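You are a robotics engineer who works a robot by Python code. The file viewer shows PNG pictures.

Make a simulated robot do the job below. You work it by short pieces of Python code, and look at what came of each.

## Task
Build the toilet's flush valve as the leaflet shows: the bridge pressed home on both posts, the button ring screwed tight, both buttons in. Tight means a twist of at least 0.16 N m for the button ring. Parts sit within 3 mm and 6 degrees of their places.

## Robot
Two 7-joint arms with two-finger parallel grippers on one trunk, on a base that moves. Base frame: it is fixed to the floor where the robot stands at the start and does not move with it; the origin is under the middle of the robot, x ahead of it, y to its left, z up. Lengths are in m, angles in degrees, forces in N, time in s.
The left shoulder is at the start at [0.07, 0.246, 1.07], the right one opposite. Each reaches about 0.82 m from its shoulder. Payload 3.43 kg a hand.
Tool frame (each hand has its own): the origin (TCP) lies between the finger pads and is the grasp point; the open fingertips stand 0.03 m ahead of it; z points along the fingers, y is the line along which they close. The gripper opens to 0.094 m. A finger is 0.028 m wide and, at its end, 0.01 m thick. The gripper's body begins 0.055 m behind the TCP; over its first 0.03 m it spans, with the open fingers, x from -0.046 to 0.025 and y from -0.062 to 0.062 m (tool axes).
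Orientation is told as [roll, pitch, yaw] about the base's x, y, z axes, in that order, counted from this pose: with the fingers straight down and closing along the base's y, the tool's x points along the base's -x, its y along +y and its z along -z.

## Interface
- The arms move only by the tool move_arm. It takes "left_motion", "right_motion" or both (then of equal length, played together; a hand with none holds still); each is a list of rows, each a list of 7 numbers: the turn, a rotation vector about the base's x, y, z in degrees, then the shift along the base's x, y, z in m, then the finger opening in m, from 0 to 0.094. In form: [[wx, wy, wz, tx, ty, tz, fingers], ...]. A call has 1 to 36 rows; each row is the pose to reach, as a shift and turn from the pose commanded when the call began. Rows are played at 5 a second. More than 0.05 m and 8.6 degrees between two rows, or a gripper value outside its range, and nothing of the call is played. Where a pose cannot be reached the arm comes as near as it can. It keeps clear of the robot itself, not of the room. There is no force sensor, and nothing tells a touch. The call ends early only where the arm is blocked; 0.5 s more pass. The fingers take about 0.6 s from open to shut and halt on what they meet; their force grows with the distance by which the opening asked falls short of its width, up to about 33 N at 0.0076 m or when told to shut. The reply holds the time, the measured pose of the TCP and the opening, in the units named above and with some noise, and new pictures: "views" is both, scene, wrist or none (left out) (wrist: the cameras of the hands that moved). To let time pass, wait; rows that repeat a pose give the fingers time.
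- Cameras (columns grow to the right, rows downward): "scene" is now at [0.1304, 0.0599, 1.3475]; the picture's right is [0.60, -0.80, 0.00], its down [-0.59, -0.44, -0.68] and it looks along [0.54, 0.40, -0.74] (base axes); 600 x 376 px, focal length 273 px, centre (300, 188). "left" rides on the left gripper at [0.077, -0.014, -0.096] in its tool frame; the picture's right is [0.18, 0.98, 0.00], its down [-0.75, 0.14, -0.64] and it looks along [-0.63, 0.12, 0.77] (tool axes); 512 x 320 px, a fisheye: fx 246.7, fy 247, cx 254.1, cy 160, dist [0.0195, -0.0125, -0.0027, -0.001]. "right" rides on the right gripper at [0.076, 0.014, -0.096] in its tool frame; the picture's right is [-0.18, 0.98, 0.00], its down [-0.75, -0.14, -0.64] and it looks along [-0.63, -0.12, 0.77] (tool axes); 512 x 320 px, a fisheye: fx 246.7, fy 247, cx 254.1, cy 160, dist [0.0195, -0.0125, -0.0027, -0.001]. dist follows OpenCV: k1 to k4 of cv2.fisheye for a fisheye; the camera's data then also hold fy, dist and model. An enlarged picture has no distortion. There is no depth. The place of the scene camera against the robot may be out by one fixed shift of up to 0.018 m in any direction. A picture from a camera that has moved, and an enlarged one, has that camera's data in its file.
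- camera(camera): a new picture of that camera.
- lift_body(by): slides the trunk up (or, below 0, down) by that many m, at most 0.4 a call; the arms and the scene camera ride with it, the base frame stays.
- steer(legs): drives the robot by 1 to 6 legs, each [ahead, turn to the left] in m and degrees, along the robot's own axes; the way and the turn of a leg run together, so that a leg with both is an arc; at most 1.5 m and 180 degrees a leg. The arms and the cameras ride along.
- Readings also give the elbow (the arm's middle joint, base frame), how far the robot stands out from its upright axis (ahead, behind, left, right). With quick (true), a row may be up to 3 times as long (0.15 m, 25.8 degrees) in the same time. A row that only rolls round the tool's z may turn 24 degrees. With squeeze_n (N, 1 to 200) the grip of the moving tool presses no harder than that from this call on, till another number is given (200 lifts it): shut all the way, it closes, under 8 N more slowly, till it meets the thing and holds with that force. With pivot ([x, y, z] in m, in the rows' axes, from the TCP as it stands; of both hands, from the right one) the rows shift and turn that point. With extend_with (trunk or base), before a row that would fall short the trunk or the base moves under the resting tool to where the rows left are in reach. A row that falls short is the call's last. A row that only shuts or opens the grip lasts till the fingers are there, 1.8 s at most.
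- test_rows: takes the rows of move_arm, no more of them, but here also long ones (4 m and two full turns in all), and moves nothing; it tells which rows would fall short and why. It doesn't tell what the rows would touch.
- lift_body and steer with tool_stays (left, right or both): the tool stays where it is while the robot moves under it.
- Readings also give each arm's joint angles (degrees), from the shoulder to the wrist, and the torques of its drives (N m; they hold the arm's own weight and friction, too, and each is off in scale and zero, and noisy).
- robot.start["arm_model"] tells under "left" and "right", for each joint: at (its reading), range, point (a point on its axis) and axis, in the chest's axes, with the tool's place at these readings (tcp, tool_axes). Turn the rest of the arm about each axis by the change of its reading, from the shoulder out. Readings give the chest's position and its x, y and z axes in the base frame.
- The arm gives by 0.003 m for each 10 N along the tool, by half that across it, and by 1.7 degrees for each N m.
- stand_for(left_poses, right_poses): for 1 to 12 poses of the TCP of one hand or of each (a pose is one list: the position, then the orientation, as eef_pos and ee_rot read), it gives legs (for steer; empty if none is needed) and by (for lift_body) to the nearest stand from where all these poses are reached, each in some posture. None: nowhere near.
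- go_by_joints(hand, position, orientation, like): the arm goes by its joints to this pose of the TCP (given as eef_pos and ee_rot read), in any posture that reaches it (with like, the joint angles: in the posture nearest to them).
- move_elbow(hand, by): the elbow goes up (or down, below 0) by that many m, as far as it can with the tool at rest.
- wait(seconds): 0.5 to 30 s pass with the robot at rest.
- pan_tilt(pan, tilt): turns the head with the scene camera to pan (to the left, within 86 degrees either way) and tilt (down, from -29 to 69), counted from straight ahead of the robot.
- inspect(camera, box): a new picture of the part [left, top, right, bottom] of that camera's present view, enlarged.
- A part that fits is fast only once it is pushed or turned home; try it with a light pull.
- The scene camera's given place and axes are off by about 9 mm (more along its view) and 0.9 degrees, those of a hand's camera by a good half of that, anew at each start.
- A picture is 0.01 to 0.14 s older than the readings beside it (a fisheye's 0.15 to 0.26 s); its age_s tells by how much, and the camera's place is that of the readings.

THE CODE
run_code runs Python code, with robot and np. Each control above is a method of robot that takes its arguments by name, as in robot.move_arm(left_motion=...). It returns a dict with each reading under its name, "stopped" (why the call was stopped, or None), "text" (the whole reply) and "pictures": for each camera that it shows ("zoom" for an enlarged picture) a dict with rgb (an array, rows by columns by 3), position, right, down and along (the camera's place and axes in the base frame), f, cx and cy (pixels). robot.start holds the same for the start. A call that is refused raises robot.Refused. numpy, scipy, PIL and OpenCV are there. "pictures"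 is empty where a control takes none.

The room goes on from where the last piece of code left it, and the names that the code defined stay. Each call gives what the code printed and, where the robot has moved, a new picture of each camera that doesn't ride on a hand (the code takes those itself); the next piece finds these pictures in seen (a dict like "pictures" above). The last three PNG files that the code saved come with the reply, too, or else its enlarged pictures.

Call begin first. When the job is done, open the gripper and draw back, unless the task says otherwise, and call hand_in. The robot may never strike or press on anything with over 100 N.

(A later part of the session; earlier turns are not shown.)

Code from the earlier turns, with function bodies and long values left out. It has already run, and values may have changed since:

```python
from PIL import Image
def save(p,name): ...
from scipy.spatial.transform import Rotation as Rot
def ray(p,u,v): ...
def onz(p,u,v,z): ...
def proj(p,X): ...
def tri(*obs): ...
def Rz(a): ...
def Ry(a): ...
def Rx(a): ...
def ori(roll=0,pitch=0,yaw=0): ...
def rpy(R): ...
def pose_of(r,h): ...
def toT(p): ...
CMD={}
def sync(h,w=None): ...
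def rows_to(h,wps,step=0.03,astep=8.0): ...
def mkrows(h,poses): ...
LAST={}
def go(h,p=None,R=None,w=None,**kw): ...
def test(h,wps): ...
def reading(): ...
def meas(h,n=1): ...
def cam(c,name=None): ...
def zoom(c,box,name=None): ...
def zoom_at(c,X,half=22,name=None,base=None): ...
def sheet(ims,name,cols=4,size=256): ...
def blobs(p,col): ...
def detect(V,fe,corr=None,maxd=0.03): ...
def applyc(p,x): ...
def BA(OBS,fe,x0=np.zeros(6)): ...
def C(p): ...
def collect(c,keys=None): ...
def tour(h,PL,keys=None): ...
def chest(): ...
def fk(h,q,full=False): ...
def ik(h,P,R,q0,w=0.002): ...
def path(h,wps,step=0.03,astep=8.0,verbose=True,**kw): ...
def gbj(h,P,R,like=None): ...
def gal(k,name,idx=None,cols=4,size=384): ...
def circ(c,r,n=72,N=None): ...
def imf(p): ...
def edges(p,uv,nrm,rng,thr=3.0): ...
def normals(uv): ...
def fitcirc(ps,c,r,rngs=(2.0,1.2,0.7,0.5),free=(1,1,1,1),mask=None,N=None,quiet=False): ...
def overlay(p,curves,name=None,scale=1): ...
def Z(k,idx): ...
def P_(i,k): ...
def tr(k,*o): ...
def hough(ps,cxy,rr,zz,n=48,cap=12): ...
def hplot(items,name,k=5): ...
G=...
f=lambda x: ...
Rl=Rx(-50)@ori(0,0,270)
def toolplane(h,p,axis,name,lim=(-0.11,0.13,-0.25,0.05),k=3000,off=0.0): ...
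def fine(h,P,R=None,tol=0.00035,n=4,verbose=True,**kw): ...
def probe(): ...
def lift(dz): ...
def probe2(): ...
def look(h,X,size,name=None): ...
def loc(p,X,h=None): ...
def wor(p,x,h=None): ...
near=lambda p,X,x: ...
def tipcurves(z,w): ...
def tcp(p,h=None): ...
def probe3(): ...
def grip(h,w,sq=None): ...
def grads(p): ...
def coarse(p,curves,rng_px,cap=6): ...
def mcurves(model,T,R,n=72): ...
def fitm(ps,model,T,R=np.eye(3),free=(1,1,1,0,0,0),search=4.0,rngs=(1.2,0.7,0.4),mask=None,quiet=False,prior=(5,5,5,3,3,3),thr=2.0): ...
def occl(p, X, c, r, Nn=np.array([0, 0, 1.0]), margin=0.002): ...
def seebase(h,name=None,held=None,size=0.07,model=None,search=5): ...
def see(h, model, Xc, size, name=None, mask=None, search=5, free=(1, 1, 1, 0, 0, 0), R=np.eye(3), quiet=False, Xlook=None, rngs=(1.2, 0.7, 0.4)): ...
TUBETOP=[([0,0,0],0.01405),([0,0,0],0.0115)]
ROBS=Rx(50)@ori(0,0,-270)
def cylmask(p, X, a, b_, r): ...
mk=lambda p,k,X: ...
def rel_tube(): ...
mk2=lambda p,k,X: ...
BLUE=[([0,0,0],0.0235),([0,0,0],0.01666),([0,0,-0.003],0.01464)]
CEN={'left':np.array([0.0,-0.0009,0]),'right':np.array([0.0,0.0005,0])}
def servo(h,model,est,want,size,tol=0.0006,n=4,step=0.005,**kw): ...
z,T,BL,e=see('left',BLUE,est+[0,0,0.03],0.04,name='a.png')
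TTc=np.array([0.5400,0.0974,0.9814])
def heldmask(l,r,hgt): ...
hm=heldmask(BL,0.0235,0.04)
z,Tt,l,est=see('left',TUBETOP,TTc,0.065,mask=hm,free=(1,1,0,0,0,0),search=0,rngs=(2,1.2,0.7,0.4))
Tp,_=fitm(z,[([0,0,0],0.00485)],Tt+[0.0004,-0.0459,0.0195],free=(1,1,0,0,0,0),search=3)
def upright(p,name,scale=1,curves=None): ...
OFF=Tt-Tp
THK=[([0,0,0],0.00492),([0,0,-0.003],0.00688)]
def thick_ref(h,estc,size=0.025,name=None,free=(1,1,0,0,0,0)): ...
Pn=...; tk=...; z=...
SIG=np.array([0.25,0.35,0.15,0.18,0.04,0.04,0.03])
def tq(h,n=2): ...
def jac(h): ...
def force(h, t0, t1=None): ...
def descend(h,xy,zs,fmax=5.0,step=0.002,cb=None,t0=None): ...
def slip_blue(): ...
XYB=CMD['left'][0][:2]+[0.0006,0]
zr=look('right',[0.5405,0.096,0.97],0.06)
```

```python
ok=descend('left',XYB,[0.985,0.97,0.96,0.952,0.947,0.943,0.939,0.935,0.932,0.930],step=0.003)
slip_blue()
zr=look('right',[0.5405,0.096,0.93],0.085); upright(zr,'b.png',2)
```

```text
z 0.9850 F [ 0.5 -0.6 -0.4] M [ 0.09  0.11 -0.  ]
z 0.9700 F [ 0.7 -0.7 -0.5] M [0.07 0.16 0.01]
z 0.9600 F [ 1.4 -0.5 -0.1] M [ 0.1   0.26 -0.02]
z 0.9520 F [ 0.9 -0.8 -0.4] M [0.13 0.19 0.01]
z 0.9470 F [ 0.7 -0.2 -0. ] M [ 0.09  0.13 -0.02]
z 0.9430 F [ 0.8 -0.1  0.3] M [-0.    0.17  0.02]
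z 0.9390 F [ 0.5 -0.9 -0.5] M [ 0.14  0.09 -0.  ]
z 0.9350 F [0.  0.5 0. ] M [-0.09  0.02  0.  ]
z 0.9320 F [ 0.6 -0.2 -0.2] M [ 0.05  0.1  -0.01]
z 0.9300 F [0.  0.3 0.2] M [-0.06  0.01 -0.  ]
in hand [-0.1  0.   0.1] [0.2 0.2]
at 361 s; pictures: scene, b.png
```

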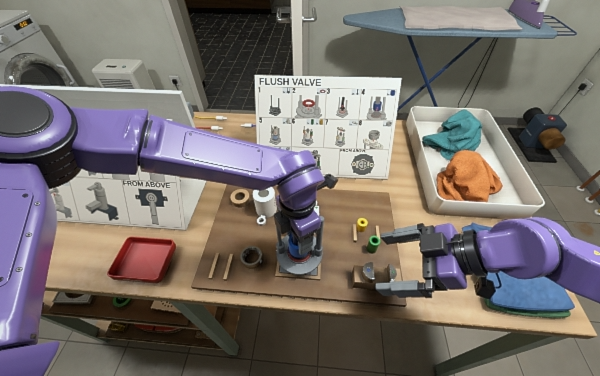

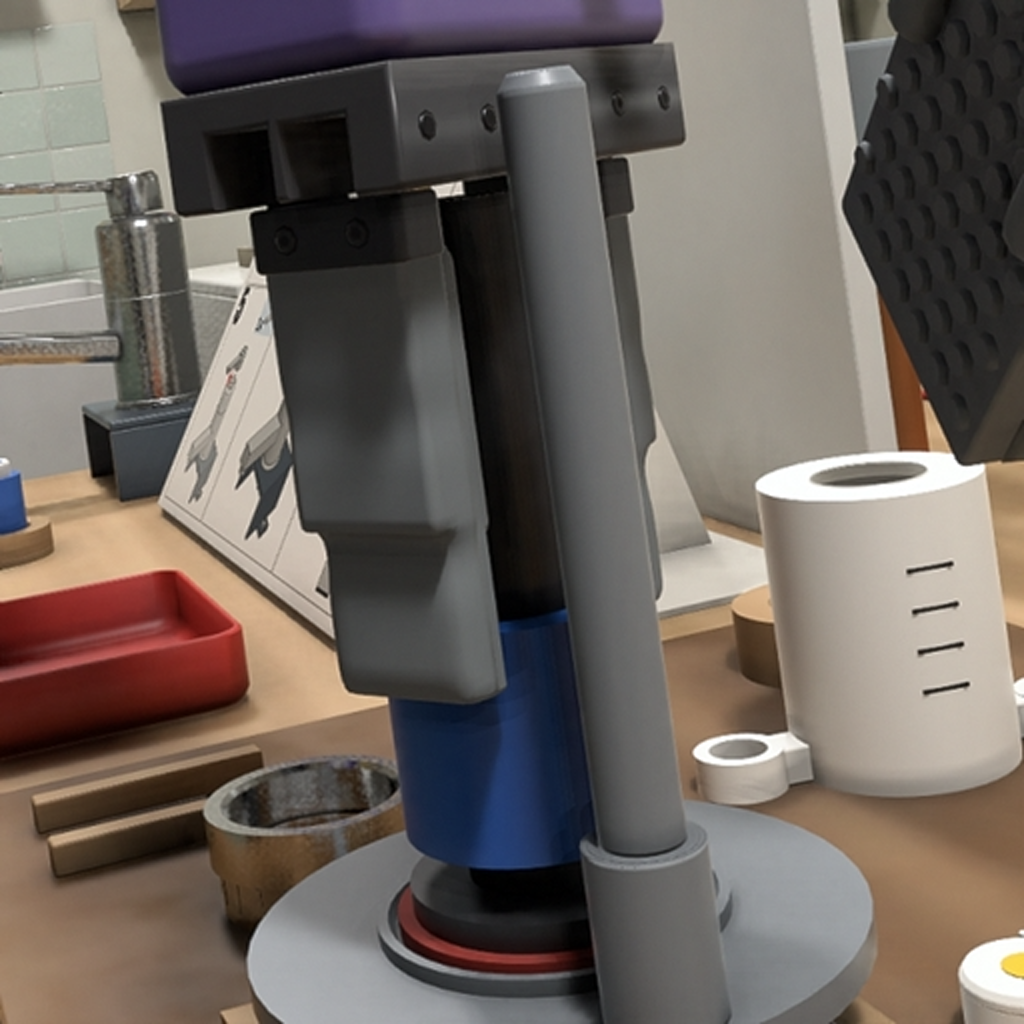

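```python
ok=descend('left',XYB,[0.9285],step=0.003)
grip('left',0.055)
go('left',[XYB[0],XYB[1],1.07],step=0.008,verbose=False); reading()
zr=look('right',[0.5405,0.096,0.91],0.075); upright(zr,'b.png',2)
z,T,l,e=see('left',BLUE[:1],[0.5405,0.0974,0.900],0.06,name='a.png')
```

```text
z 0.9285 F [0.1 0.2 0.2] M [-0.05 -0.02  0.02]
left width 0.0557
fit d [0.03 0.8  0.71 0.   0.   0.  ] n [56] med 0.040
cmd [0.5407 0.0971 1.07  ] loc [ -0.97  -0.47 169.3 ] est [0.5405 0.0982 0.9007] tq [14.87, 1.38, 7.38, -4.17, 0.05, 0.03, 0.06]
at 370 s; pictures: scene, b.png, a.png
```

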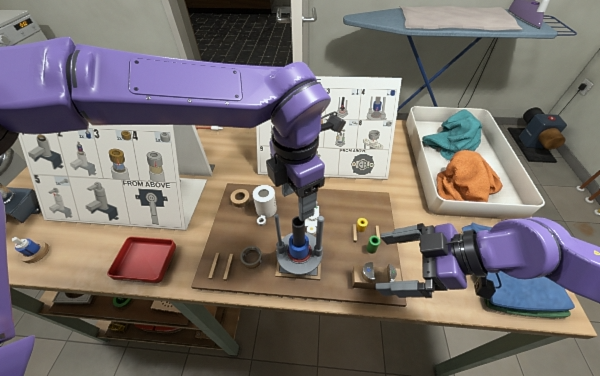

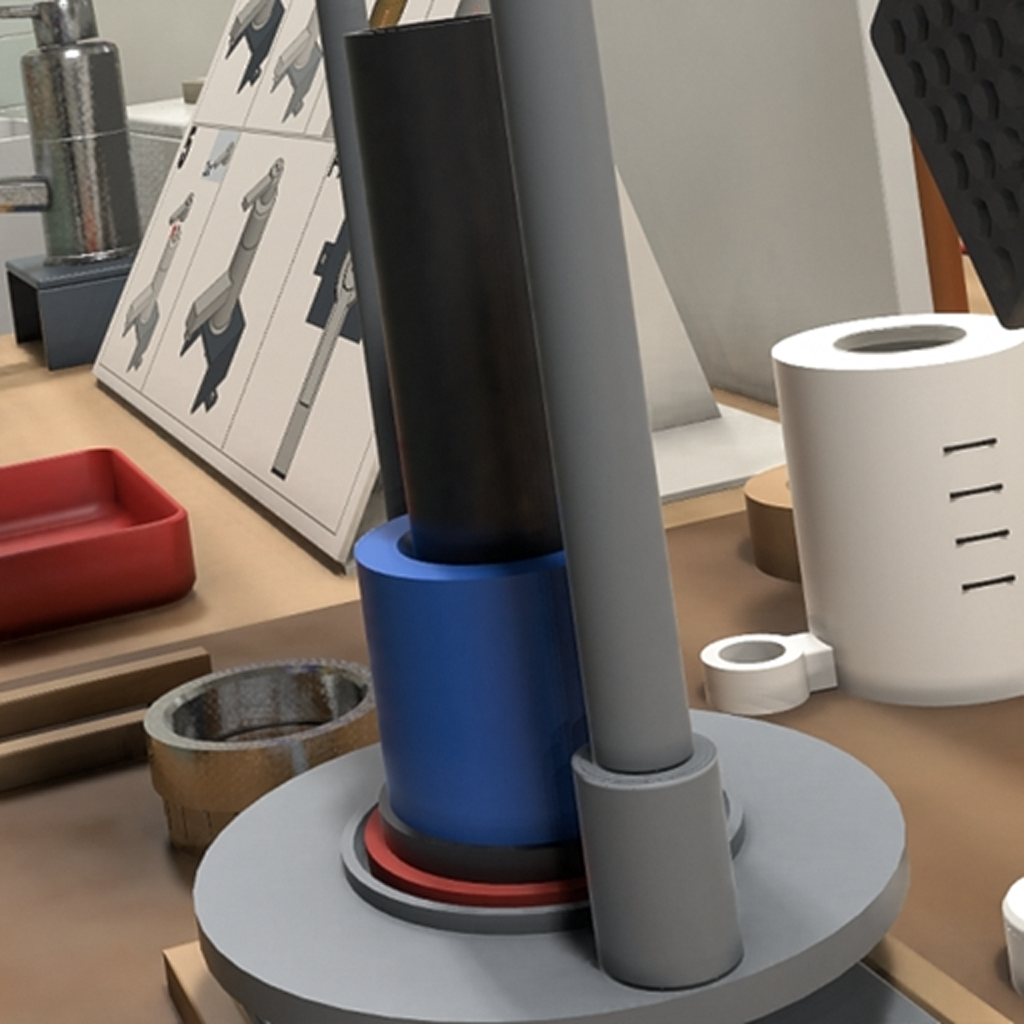

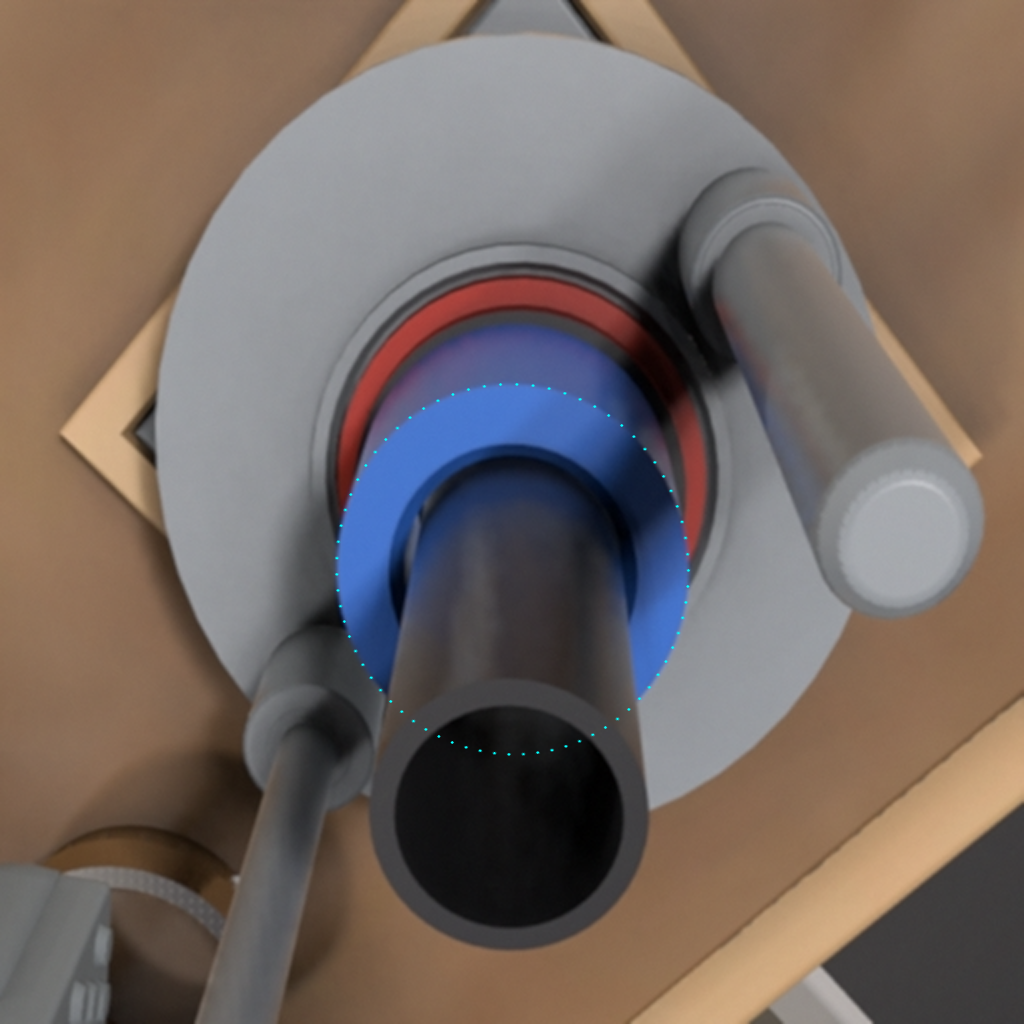

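```python
go('left',[0.5405,0.0974,1.09],ori(0,0,180),0.080,astep=6); reading()
b=C(cam('left')); z=look('left',wor(b,[0,0,0.09]),0.06)
Tk,_=fitm(z,[([0,0,0],0.00492)],wor(z,[0,0.045,0.089]),free=(1,1,0,0,0,0),search=4,rngs=(0.7,0.4))
Tn,_=fitm(z,[([0,0,0],0.0026)],wor(z,[0,-0.045,0.089]),free=(1,1,0,0,0,0),search=4,rngs=(0.7,0.4))
Tt,_=fitm(z,TUBETOP,wor(z,[0,0,0.1085]),free=(1,1,0,0,0,0))
c=CMD['left']; PK,PN,PT=[c[0]+c[1]@loc(z,X) for X in(Tk,Tn,Tt)]; print(PK,PN,PT,np.linalg.norm(PN-PK),np.degrees(np.arctan2(*(PN-PK)[[1,0]])),(PT-(PK+PN)/2)*1000)
overlay(z,[circ(Tk,0.00492),circ(Tn,0.0026)]+mcurves(TUBETOP,Tt,np.eye(3)),'a.png',2)
RWH=ori(0,0,172.7)
path('left',[([0.6829,0.2066,1.06],RWH,None),([0.6829,0.2066,0.935],None,None)],step=0.015)
WH=[([0,0,0],0.02925),([0,0,0],0.015)]
EAR=[([0.045,0,-0.0635],0.01165),([0.045,0,-0.0635],0.005)]
z,T,l,est=see('left',WH,G['white'],0.06,Xlook=[0.015,0,-0.02],free=(1,1,0,0,0,0))
for m in WH: fitcirc([z],T,m[1],free=(1,1,0,1),rngs=(0.5,0.3))
Te,_=fitm(z,[([0,0,0],0.01165),([0,0,0],0.005)],T+Rz(-7.3)@[0.045,0,-0.0635],free=(1,1,0,0,0,0)); print((Te-T)*1000,np.degrees(np.arctan2(*(Te-T)[[1,0]])))
overlay(z,mcurves(WH,T,np.eye(3))+[circ(Te,0.01165),circ(Te,0.005)],'b.png',2)
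```

```text
left at [0.5405 0.0974 1.0894] rpy [   0.2   -0.1 -179.8] w 0.0802 err mm [ 0.   0.  -0.6] J [124.8, 26.1, 67.3, 104.3, 91.5, 92.8, 41.5]
fit d [-0.98 -0.25  0.    0.    0.    0.  ] n [67] med 0.064
fit d [-1.69 -0.01  0.    0.    0.    0.  ] n [69] med 0.103
fit d [-1.3   0.14  0.    0.    0.    0.  ] n [71, 72] med 0.034
[0.5395 0.0522 1.001 ] [0.5388 0.1424 1.001 ] [0.5392 0.0975 0.9815] 0.09025507824198513 90.44877382303365 [  0.0372   0.267  -19.5009]
left at [0.684  0.2055 0.9327] rpy [  0.4   0.  172.7] w 0.0802 err mm [ 1.1 -1.1 -2.3] J [104.0, 26.5, 57.3, 76.8, 86.8, 80.5, 12.8]
fit d [-1.19  0.71  0.    0.    0.    0.  ] n [72, 69] med 0.076
cmd [0.6829 0.2066 0.935 ] loc [-1.27 -0.56 44.  ] est [0.6817 0.2073 0.891 ] tq [19.36, 0.97, 7.15, -3.28, 0.05, 0.02, 0.06]
c [0.682  0.2074 0.889 ] dia mm 58.54 n 72 med 0.03
c [0.6818 0.2074 0.889 ] dia mm 29.96 n 62 med 0.04
fit d [0.51 0.18 0.   0.   0.   0.  ] n [61, 72] med 0.030
[ 45.1469  -5.5409 -63.5   ] -6.996999542042256
at 378 s; pictures: scene, a.png, b.png
```

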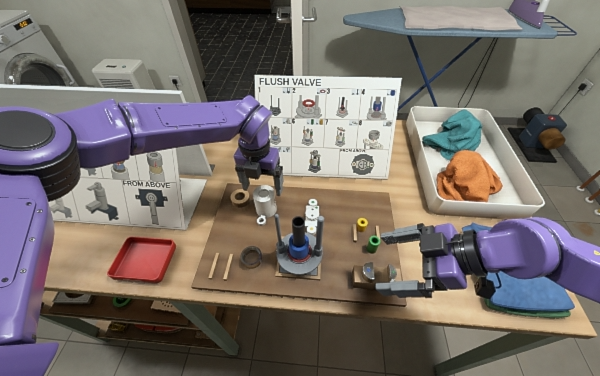

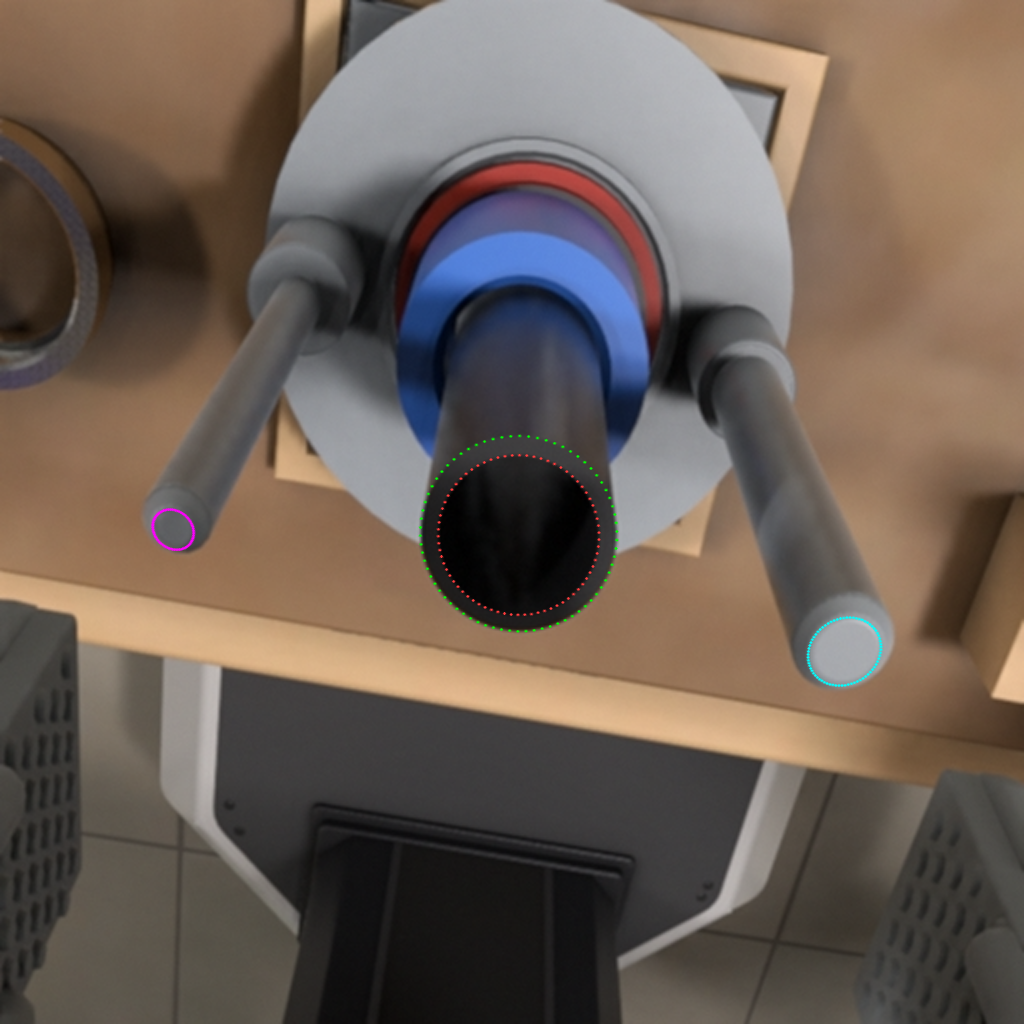

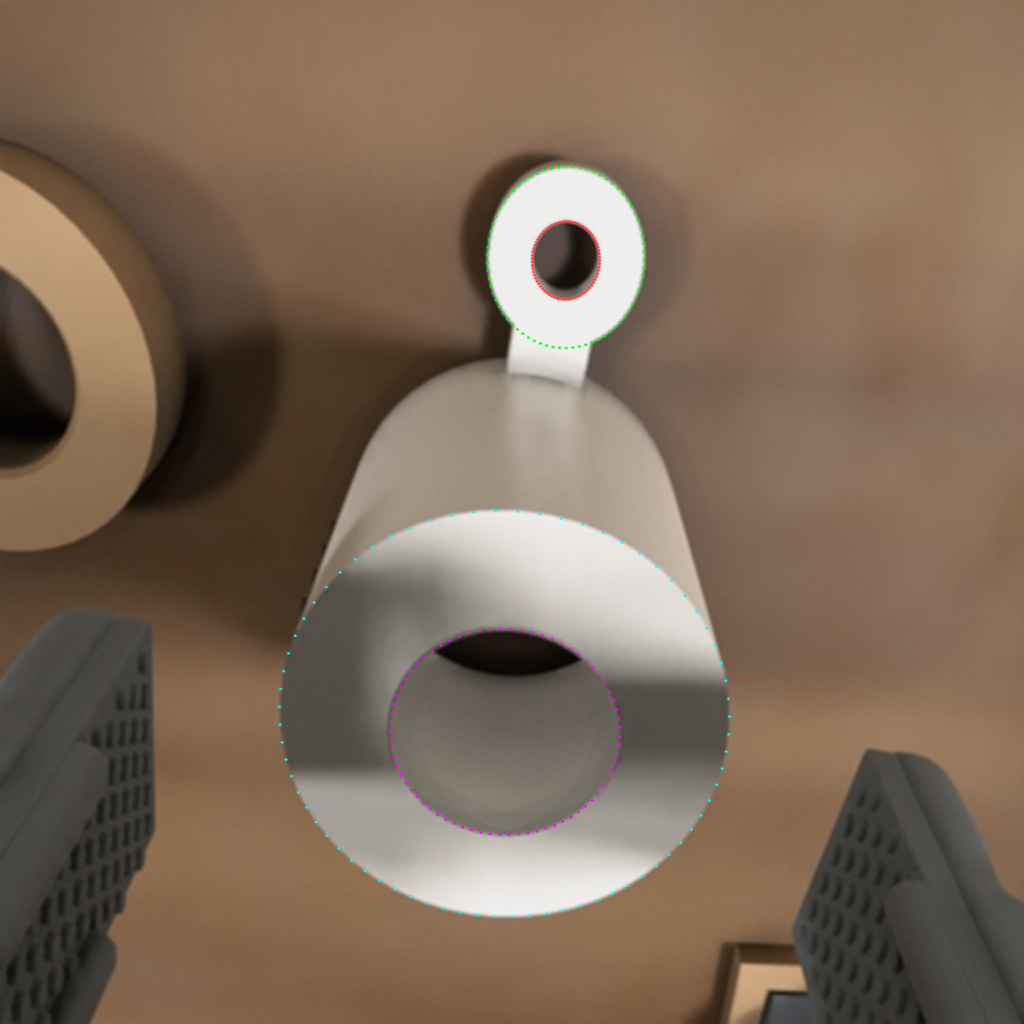

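```python
z,T,l,est=servo('left',WH,est,CEN['left']+[0,0,0.004],0.045)
grip('left',0.065); grip('left',0.0,28)
go('left',CMD['left'][0]+[0,0,0.04],step=0.006)
def white_in_hand(name=None):
    reading(); b=C(cam('left')); z=look('left',wor(b,[0.018,0,0.025]),0.06); P,R=tcp(z)
    T,_=fitm(z,WH,wor(z,WHL),quiet=True,search=2)
    Te,_=fitm(z,[([0,0,0],0.01165),([0,0,0],0.005)],T+R@[0.045,0,0.0635],free=(1,1,0,0,0,0),quiet=True,search=3)
    if name: overlay(z,mcurves(WH,T,np.eye(3))+[circ(Te,0.01165),circ(Te,0.005)],name,2)
    a,e=loc(z,T),loc(z,Te); print('top',(a*1000).round(2),'ear',(e*1000).round(2),'yaw in hand %.2f'%np.degrees(np.arctan2(e[1]-a[1],e[0]-a[0]))); return a,e
WHL=l.copy(); WHL,WEL=white_in_hand('a.png')
```

```text
cmd [0.6816 0.2064 0.895 ] loc [ 0.57 -0.26  4.48] est [0.6822 0.2066 0.8905] tq [18.84, 0.91, 7.03, -2.93, 0.05, 0.06, 0.06]
cmd [0.6821 0.2057 0.8945] loc [ 0.18 -1.21  3.39] est [0.6824 0.2069 0.8911] tq [18.92, 0.4, 6.97, -2.86, 0.02, 0.05, 0.07]
cmd [0.6822 0.2059 0.8949] loc [ 0.36 -0.4   4.17] est [0.6826 0.2063 0.8907] tq [19.0, 0.79, 6.96, -2.8, 0.07, 0.04, 0.06]
left width 0.0651
left width 0.0572
left at [0.6826 0.2065 0.9344] rpy [  0.4   0.  172.7] w 0.0572 err mm [ 0.3  0.6 -0.5] J [104.1, 26.8, 57.4, 77.3, 86.6, 80.5, 13.0]
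top [ 0.13 -0.8   3.8 ] ear [45.55 -1.18 67.3 ] yaw in hand -0.49
at 388 s; pictures: scene, a.png
```

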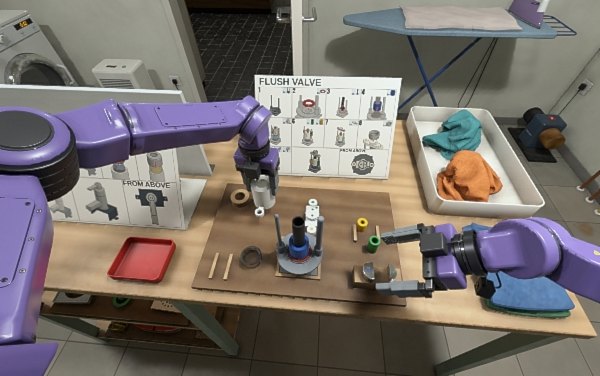

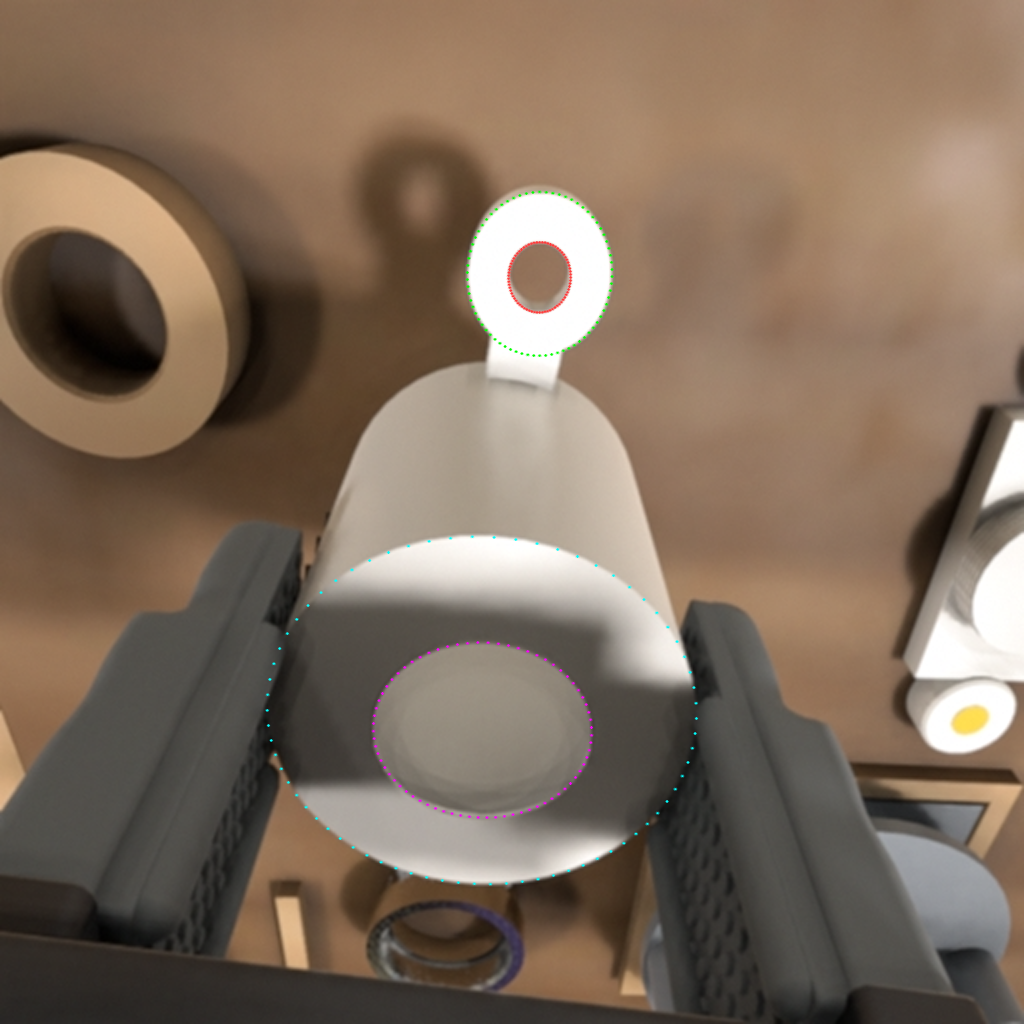

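```python
RW2=ori(0,0,270.0)
MID=(PK+PN)/2
Pn=MID-RW2@(WHL*[1,1,0])
path('left',[([0.6822,0.2059,1.12],None,None),([0.60,0.15,1.12],RW2,None),([Pn[0],Pn[1],1.12],None,None)],step=0.015,astep=5)
go('left',[Pn[0],Pn[1],1.085],step=0.006)
WHL,WEL=white_in_hand()
b=C(cam('left')); z=look('left',wor(b,WEL),0.025)
tgt=wor(z,WEL+[0,0,0.0167])
overlay(z,[circ(wor(z,WEL),0.005),circ(tgt,0.0026),circ(tgt-[0,0,0.003],0.0044)],'a.png',2)
zr=look('right',[0.5405,0.096,1.005],0.04); upright(zr,'b.png',2)
zs=C(zoom('scene',[265,185,335,235],'c.png'))
```

```text
left at [0.5395 0.0956 1.119 ] rpy [  0.2   0.2 -89.9] w 0.0572 err mm [-0.4 -1.6 -1. ] J [128.8, 25.4, 67.3, 102.7, 94.1, 95.8, 128.5]
left at [0.5412 0.0963 1.0848] rpy [  0.2   0.2 -89.9] w 0.0572 err mm [ 1.3 -0.9 -0.2] J [125.5, 25.5, 66.0, 104.6, 92.3, 91.4, 131.9]
top [ 0.03 -0.81  3.89] ear [45.45 -1.17 67.38] yaw in hand -0.45
at 399 s; pictures: scene, a.png, b.png, c.png
```

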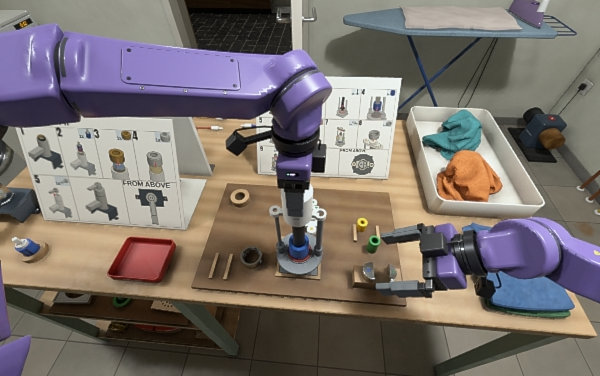

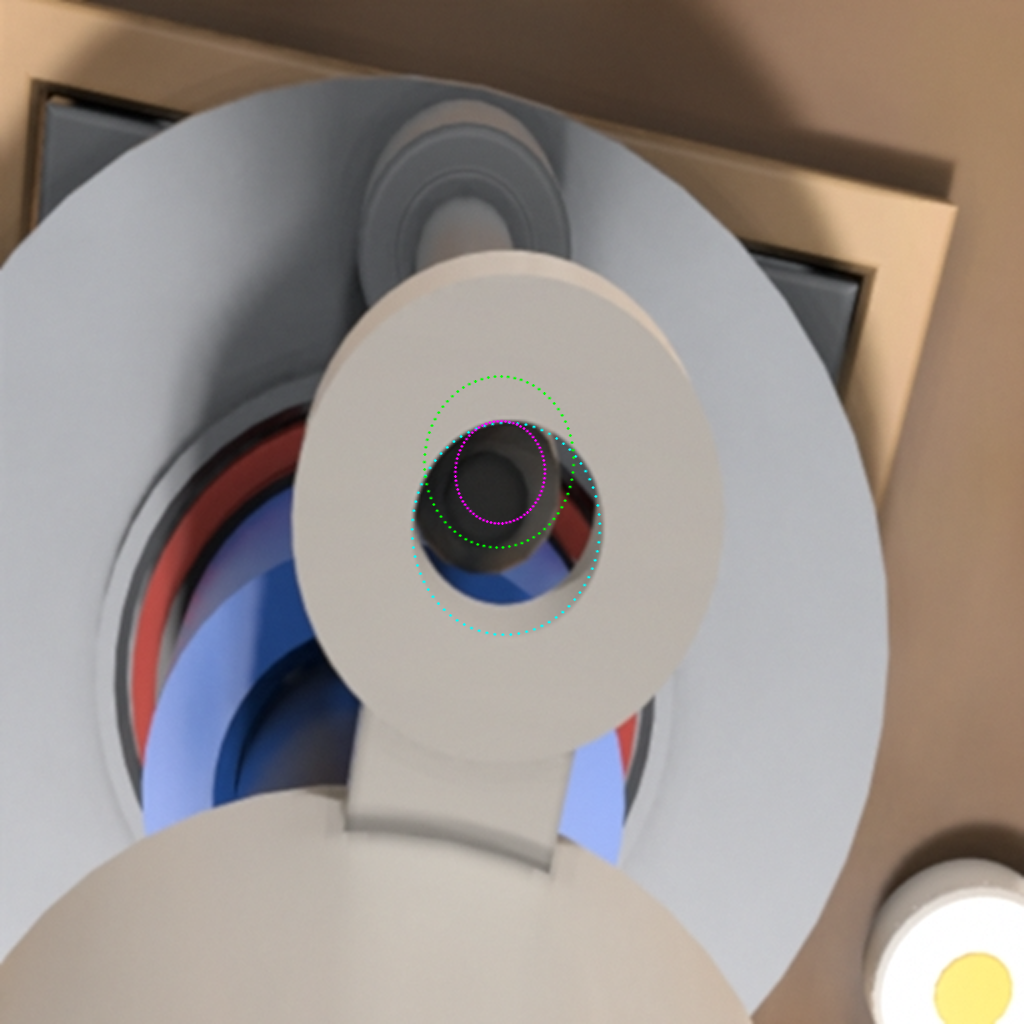

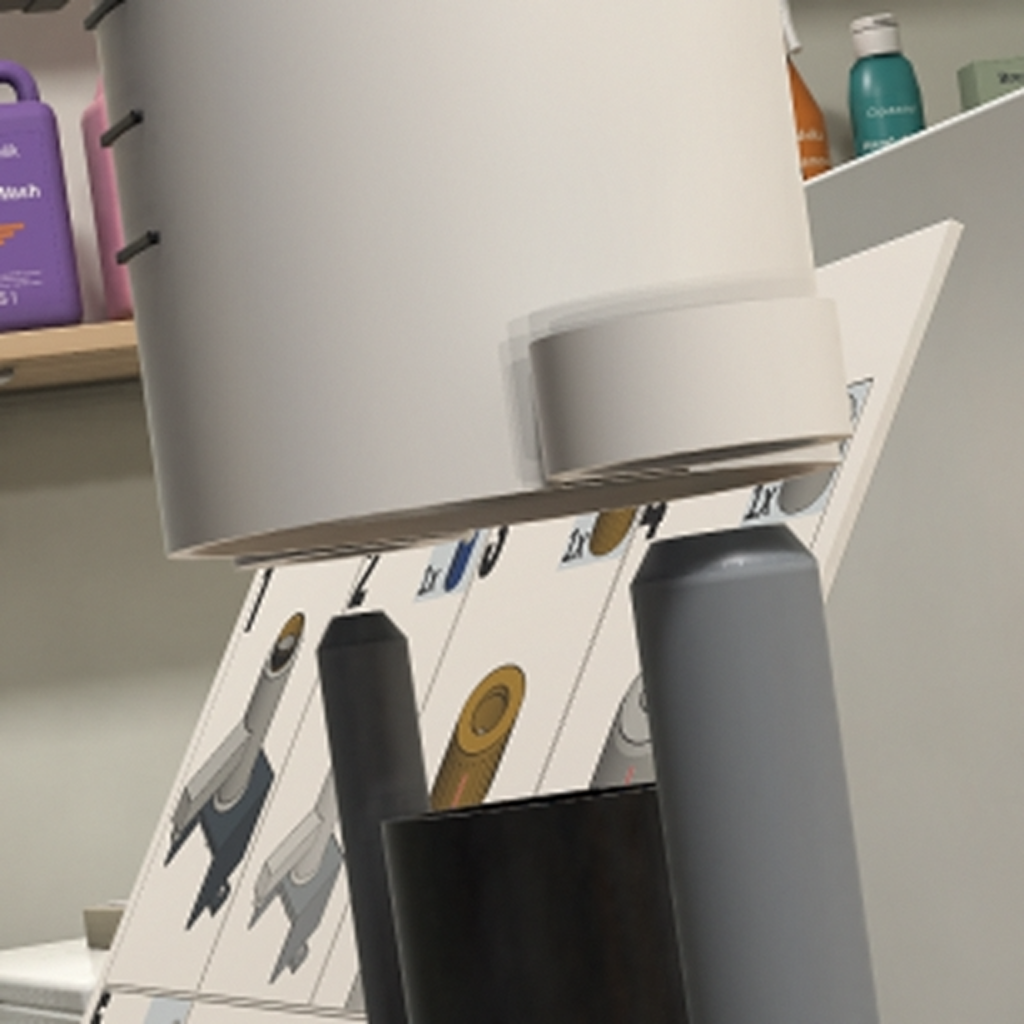

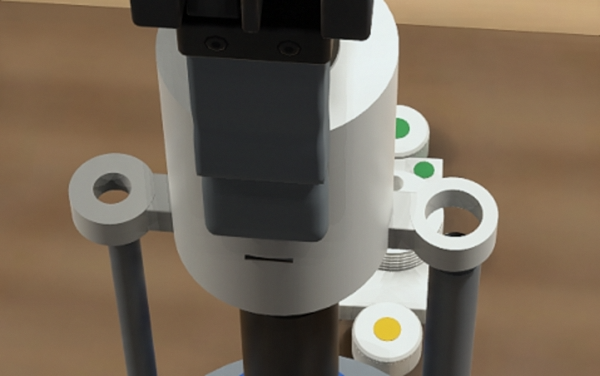

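```python
XYW=CMD['left'][0][:2]+[-0.0001,-0.0011]
go('left',[XYW[0],XYW[1],1.083],ori(0,0,270.45),verbose=False)
ok=descend('left',XYW,[1.080,1.078,1.076,1.074,1.072,1.069,1.065,1.06,1.05,1.04],step=0.002)
a,e=white_in_hand('a.png')
zr=look('right',[0.5405,0.096,0.99],0.06); upright(zr,'b.png')
```

```text
z 1.0800 F [-0.4  0.2 -0.3] M [-0.07 -0.05  0.02]
z 1.0780 F [ 0.3  0.  -0.2] M [-0.    0.05 -0.02]
z 1.0760 F [-0.1  0.4 -0.2] M [-0.07  0.01 -0.  ]
z 1.0740 F [ 0.2 -0.3 -0. ] M [0.06 0.03 0.02]
z 1.0720 F [ 0.5 -0.3 -0.3] M [0.04 0.08 0.02]
z 1.0690 F [ 0.2 -0.1 -0. ] M [ 0.03  0.03 -0.01]
z 1.0650 F [0.9 0.1 0.5] M [0.05 0.07 0.  ]
z 1.0600 F [0.2 0.1 0. ] M [-0.06  0.07  0.01]
z 1.0500 F [ 0.5 -0.3 -0.6] M [ 0.04  0.11 -0.01]
z 1.0400 F [1.  0.1 0.4] M [-0.06  0.15 -0.02]
top [ 0.1  -0.81  3.78] ear [45.53 -1.11 67.28] yaw in hand -0.38
at 420 s; pictures: scene, a.png, b.png
```

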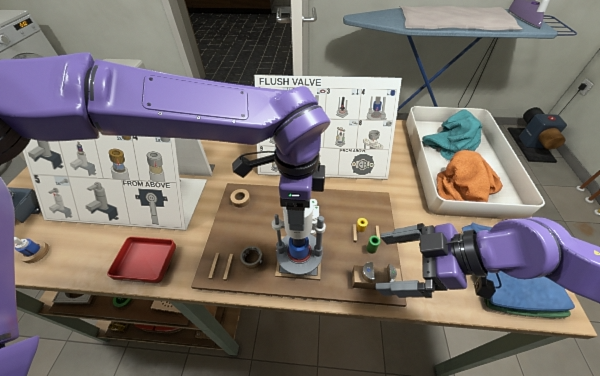

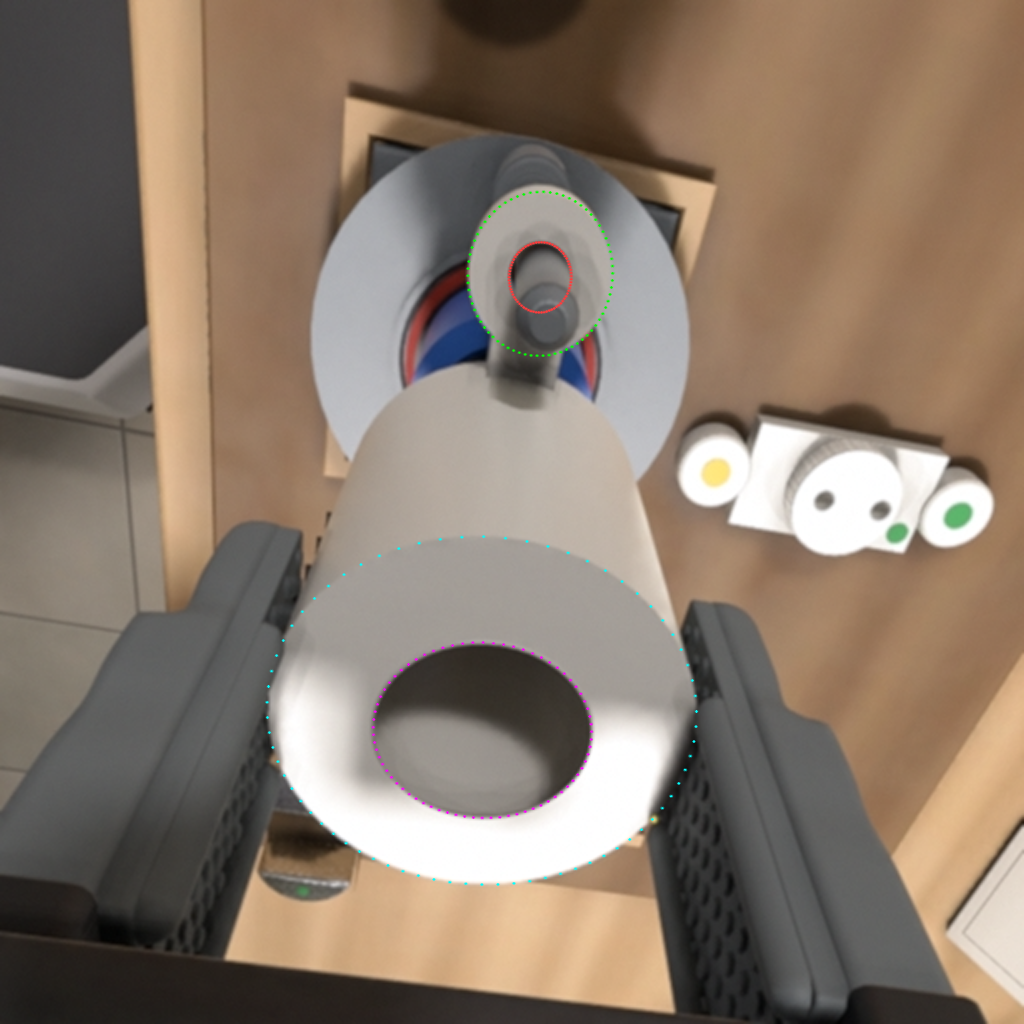

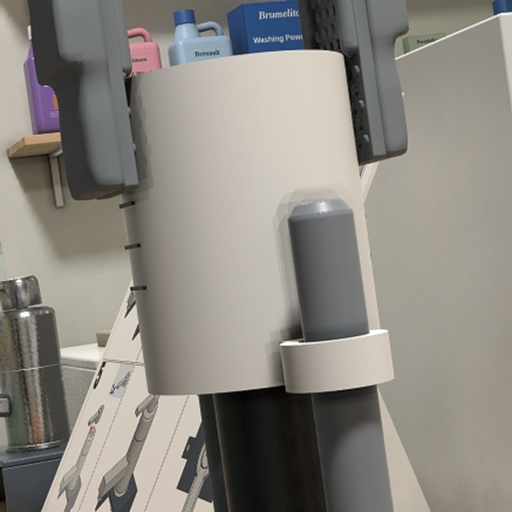

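```python
ok=descend('left',XYW,list(np.arange(1.036,0.9615,-0.0035))+[0.9605,0.959,0.9575,0.956,0.9545],step=0.002,fmax=4)
a,e=white_in_hand('a.png')
zr=look('right',[0.5405,0.096,0.92],0.085); upright(zr,'b.png',2)
```

```text
z 1.0360 F [ 0.1 -0.5 -0.3] M [ 0.1   0.11 -0.01]
z 1.0325 F [ 0.4 -0.3  0.1] M [ 0.03  0.12 -0.01]
z 1.0290 F [ 0.1 -0.1  0.3] M [ 0.04  0.06 -0.02]
z 1.0255 F [-0.   1.2  0.5] M [-0.16 -0.09 -0.01]
z 1.0220 F [ 0.7 -0.8 -0.3] M [ 0.16  0.19 -0.01]
z 1.0185 F [ 0.1 -0.2 -0.3] M [0.04 0.05 0.01]
z 1.0150 F [ 0.6 -0.6 -0.2] M [ 0.05  0.13 -0.  ]
z 1.0115 F [0.3 0.1 0.2] M [-0.02  0.06  0.  ]
z 1.0080 F [-0.1  0.2 -0.2] M [-0.06 -0.02  0.01]
z 1.0045 F [-0.   0.2 -0.1] M [0.06 0.01 0.01]
z 1.0010 F [ 0.8 -0.4 -0.2] M [ 0.05  0.16 -0.01]
z 0.9975 F [ 0.3  0.1 -0.1] M [-0.07  0.05  0.  ]
z 0.9940 F [0.2 0.  0. ] M [0.   0.03 0.02]
z 0.9905 F [0.6 0.3 0.4] M [-0.02  0.08 -0.03]
z 0.9870 F [ 0.4 -0.5 -0.1] M [0.06 0.08 0.01]
z 0.9835 F [ 0.1 -0.1 -0.3] M [0.03 0.02 0.  ]
z 0.9800 F [ 0.6 -0.5 -0.1] M [ 0.08  0.14 -0.01]
z 0.9765 F [ 0.6 -0.3 -0.1] M [0.06 0.08 0.01]
z 0.9730 F [-0.2  0.  -0.1] M [-0.04  0.01 -0.02]
z 0.9695 F [0.1 0.6 0.2] M [-0.09  0.01  0.01]
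z 0.9660 F [0.  0.7 0.3] M [-0.13 -0.02 -0.01]
z 0.9625 F [ 1.1 -1.2 -0. ] M [ 0.1   0.14 -0.  ]
z 0.9605 F [ 0.6 -0.8 -0.2] M [0.13 0.11 0.01]
z 0.9590 F [ 0.8 -0.4 -0.3] M [ 0.04  0.17 -0.02]
z 0.9575 F [ 0.  -0.2  0. ] M [ 0.06 -0.01  0.01]
z 0.9560 F [ 0.7 -0.4  2.4] M [ 0.06  0.09 -0.01]
z 0.9545 F [1.3 0.7 5.8] M [ 0.   -0.02  0.01]
held up
top [-0.19 -0.68  3.92] ear [45.53 -1.06 67.42] yaw in hand -0.48
at 469 s; pictures: scene, a.png, b.png
```

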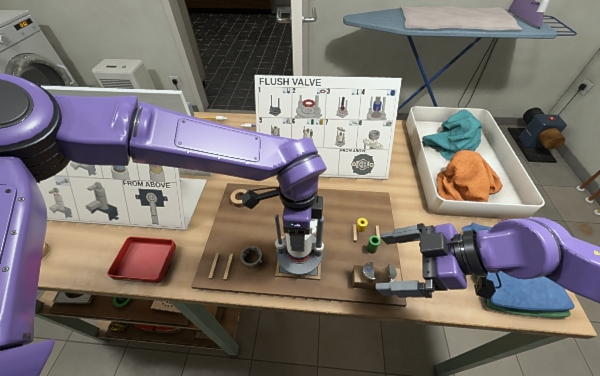

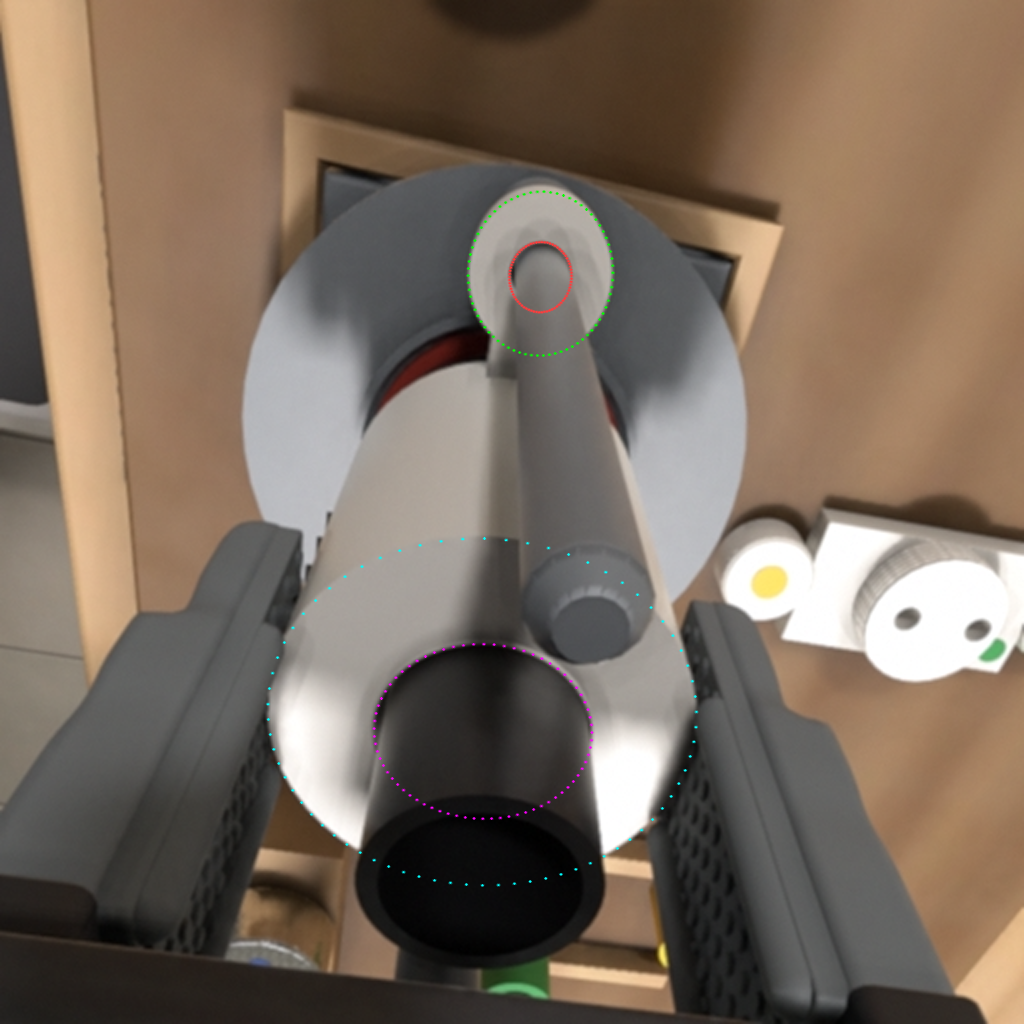

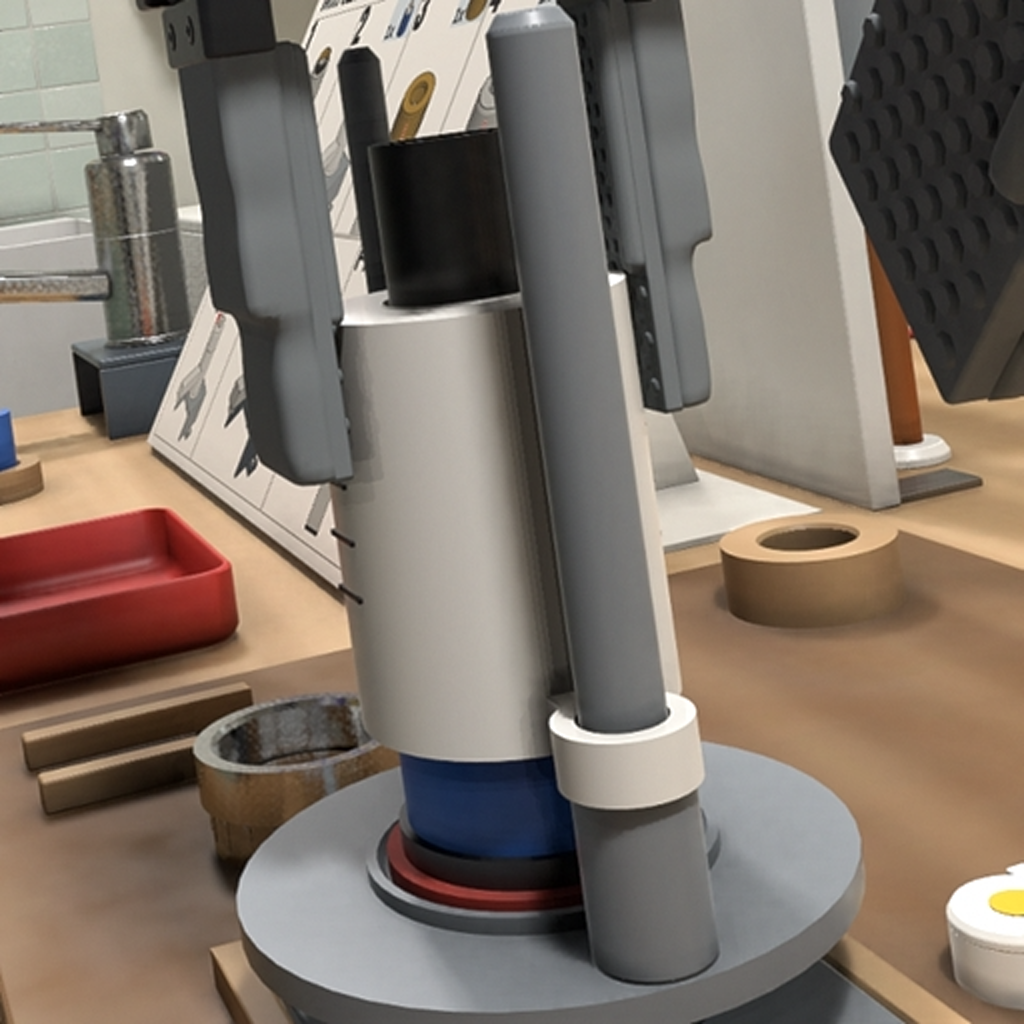

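```python
go('left',[XYW[0],XYW[1],0.9572],verbose=False); grip('left',0.072)
go('left',[XYW[0],XYW[1],1.08],step=0.008,verbose=False)
LOBS=Rz(10)@Rl
path('left',[([0.50,0.24,1.09],None,0.094),([0.465,0.29,1.03],LOBS,None)],step=0.02,astep=6)
RG=ori(0,0,-90)
path('right',[([0.48,-0.10,1.06],ori(0,0,-270),0.045),([0.55,-0.10,1.04],ori(0,0,-180),None),([0.5826,-0.0844,0.98],RG,None)],step=0.02,astep=7)
GR=[([0,0,0],0.012),([0,0,0],0.009)]
reading(); z=look('right',[0.5826,-0.0844,0.845],0.035)
T,_=fitm(z,GR[:1],[0.5826,-0.0844,0.857],free=(1,1,0,0,0,0))
hplot([('green',[z],T[:2],0.016,0.81,0.865)],'b.png',6); overlay(z,mcurves(GR,T,np.eye(3)),'a.png',2)
```

```text
left width 0.0724
left at [0.4656 0.2892 1.0304] rpy [  0.2 -49.9 -79.9] w 0.0914 err mm [ 0.6 -0.8  0.4] J [130.3, 105.4, 46.7, 132.8, 99.8, 73.6, 101.7]
right at [ 0.5822 -0.0837  0.9796] rpy [ -0.2  -0.2 -90. ] w 0.0445 err mm [-0.4  0.7 -0.4] J [116.7, 33.8, 55.8, 104.0, 85.4, 80.6, -53.2]
fit d [ 0.39 -3.42  0.    0.    0.    0.  ] n [24] med 0.081
green ['d16.5 z0.8545 s5.9', 'd23.0 z0.8510 s4.8', 'd21.0 z0.8620 s4.8', 'd21.0 z0.8475 s4.5', 'd24.5 z0.8560 s3.7', 'd29.5 z0.8535 s3.6']
at 487 s; pictures: scene, b.png, a.png
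```

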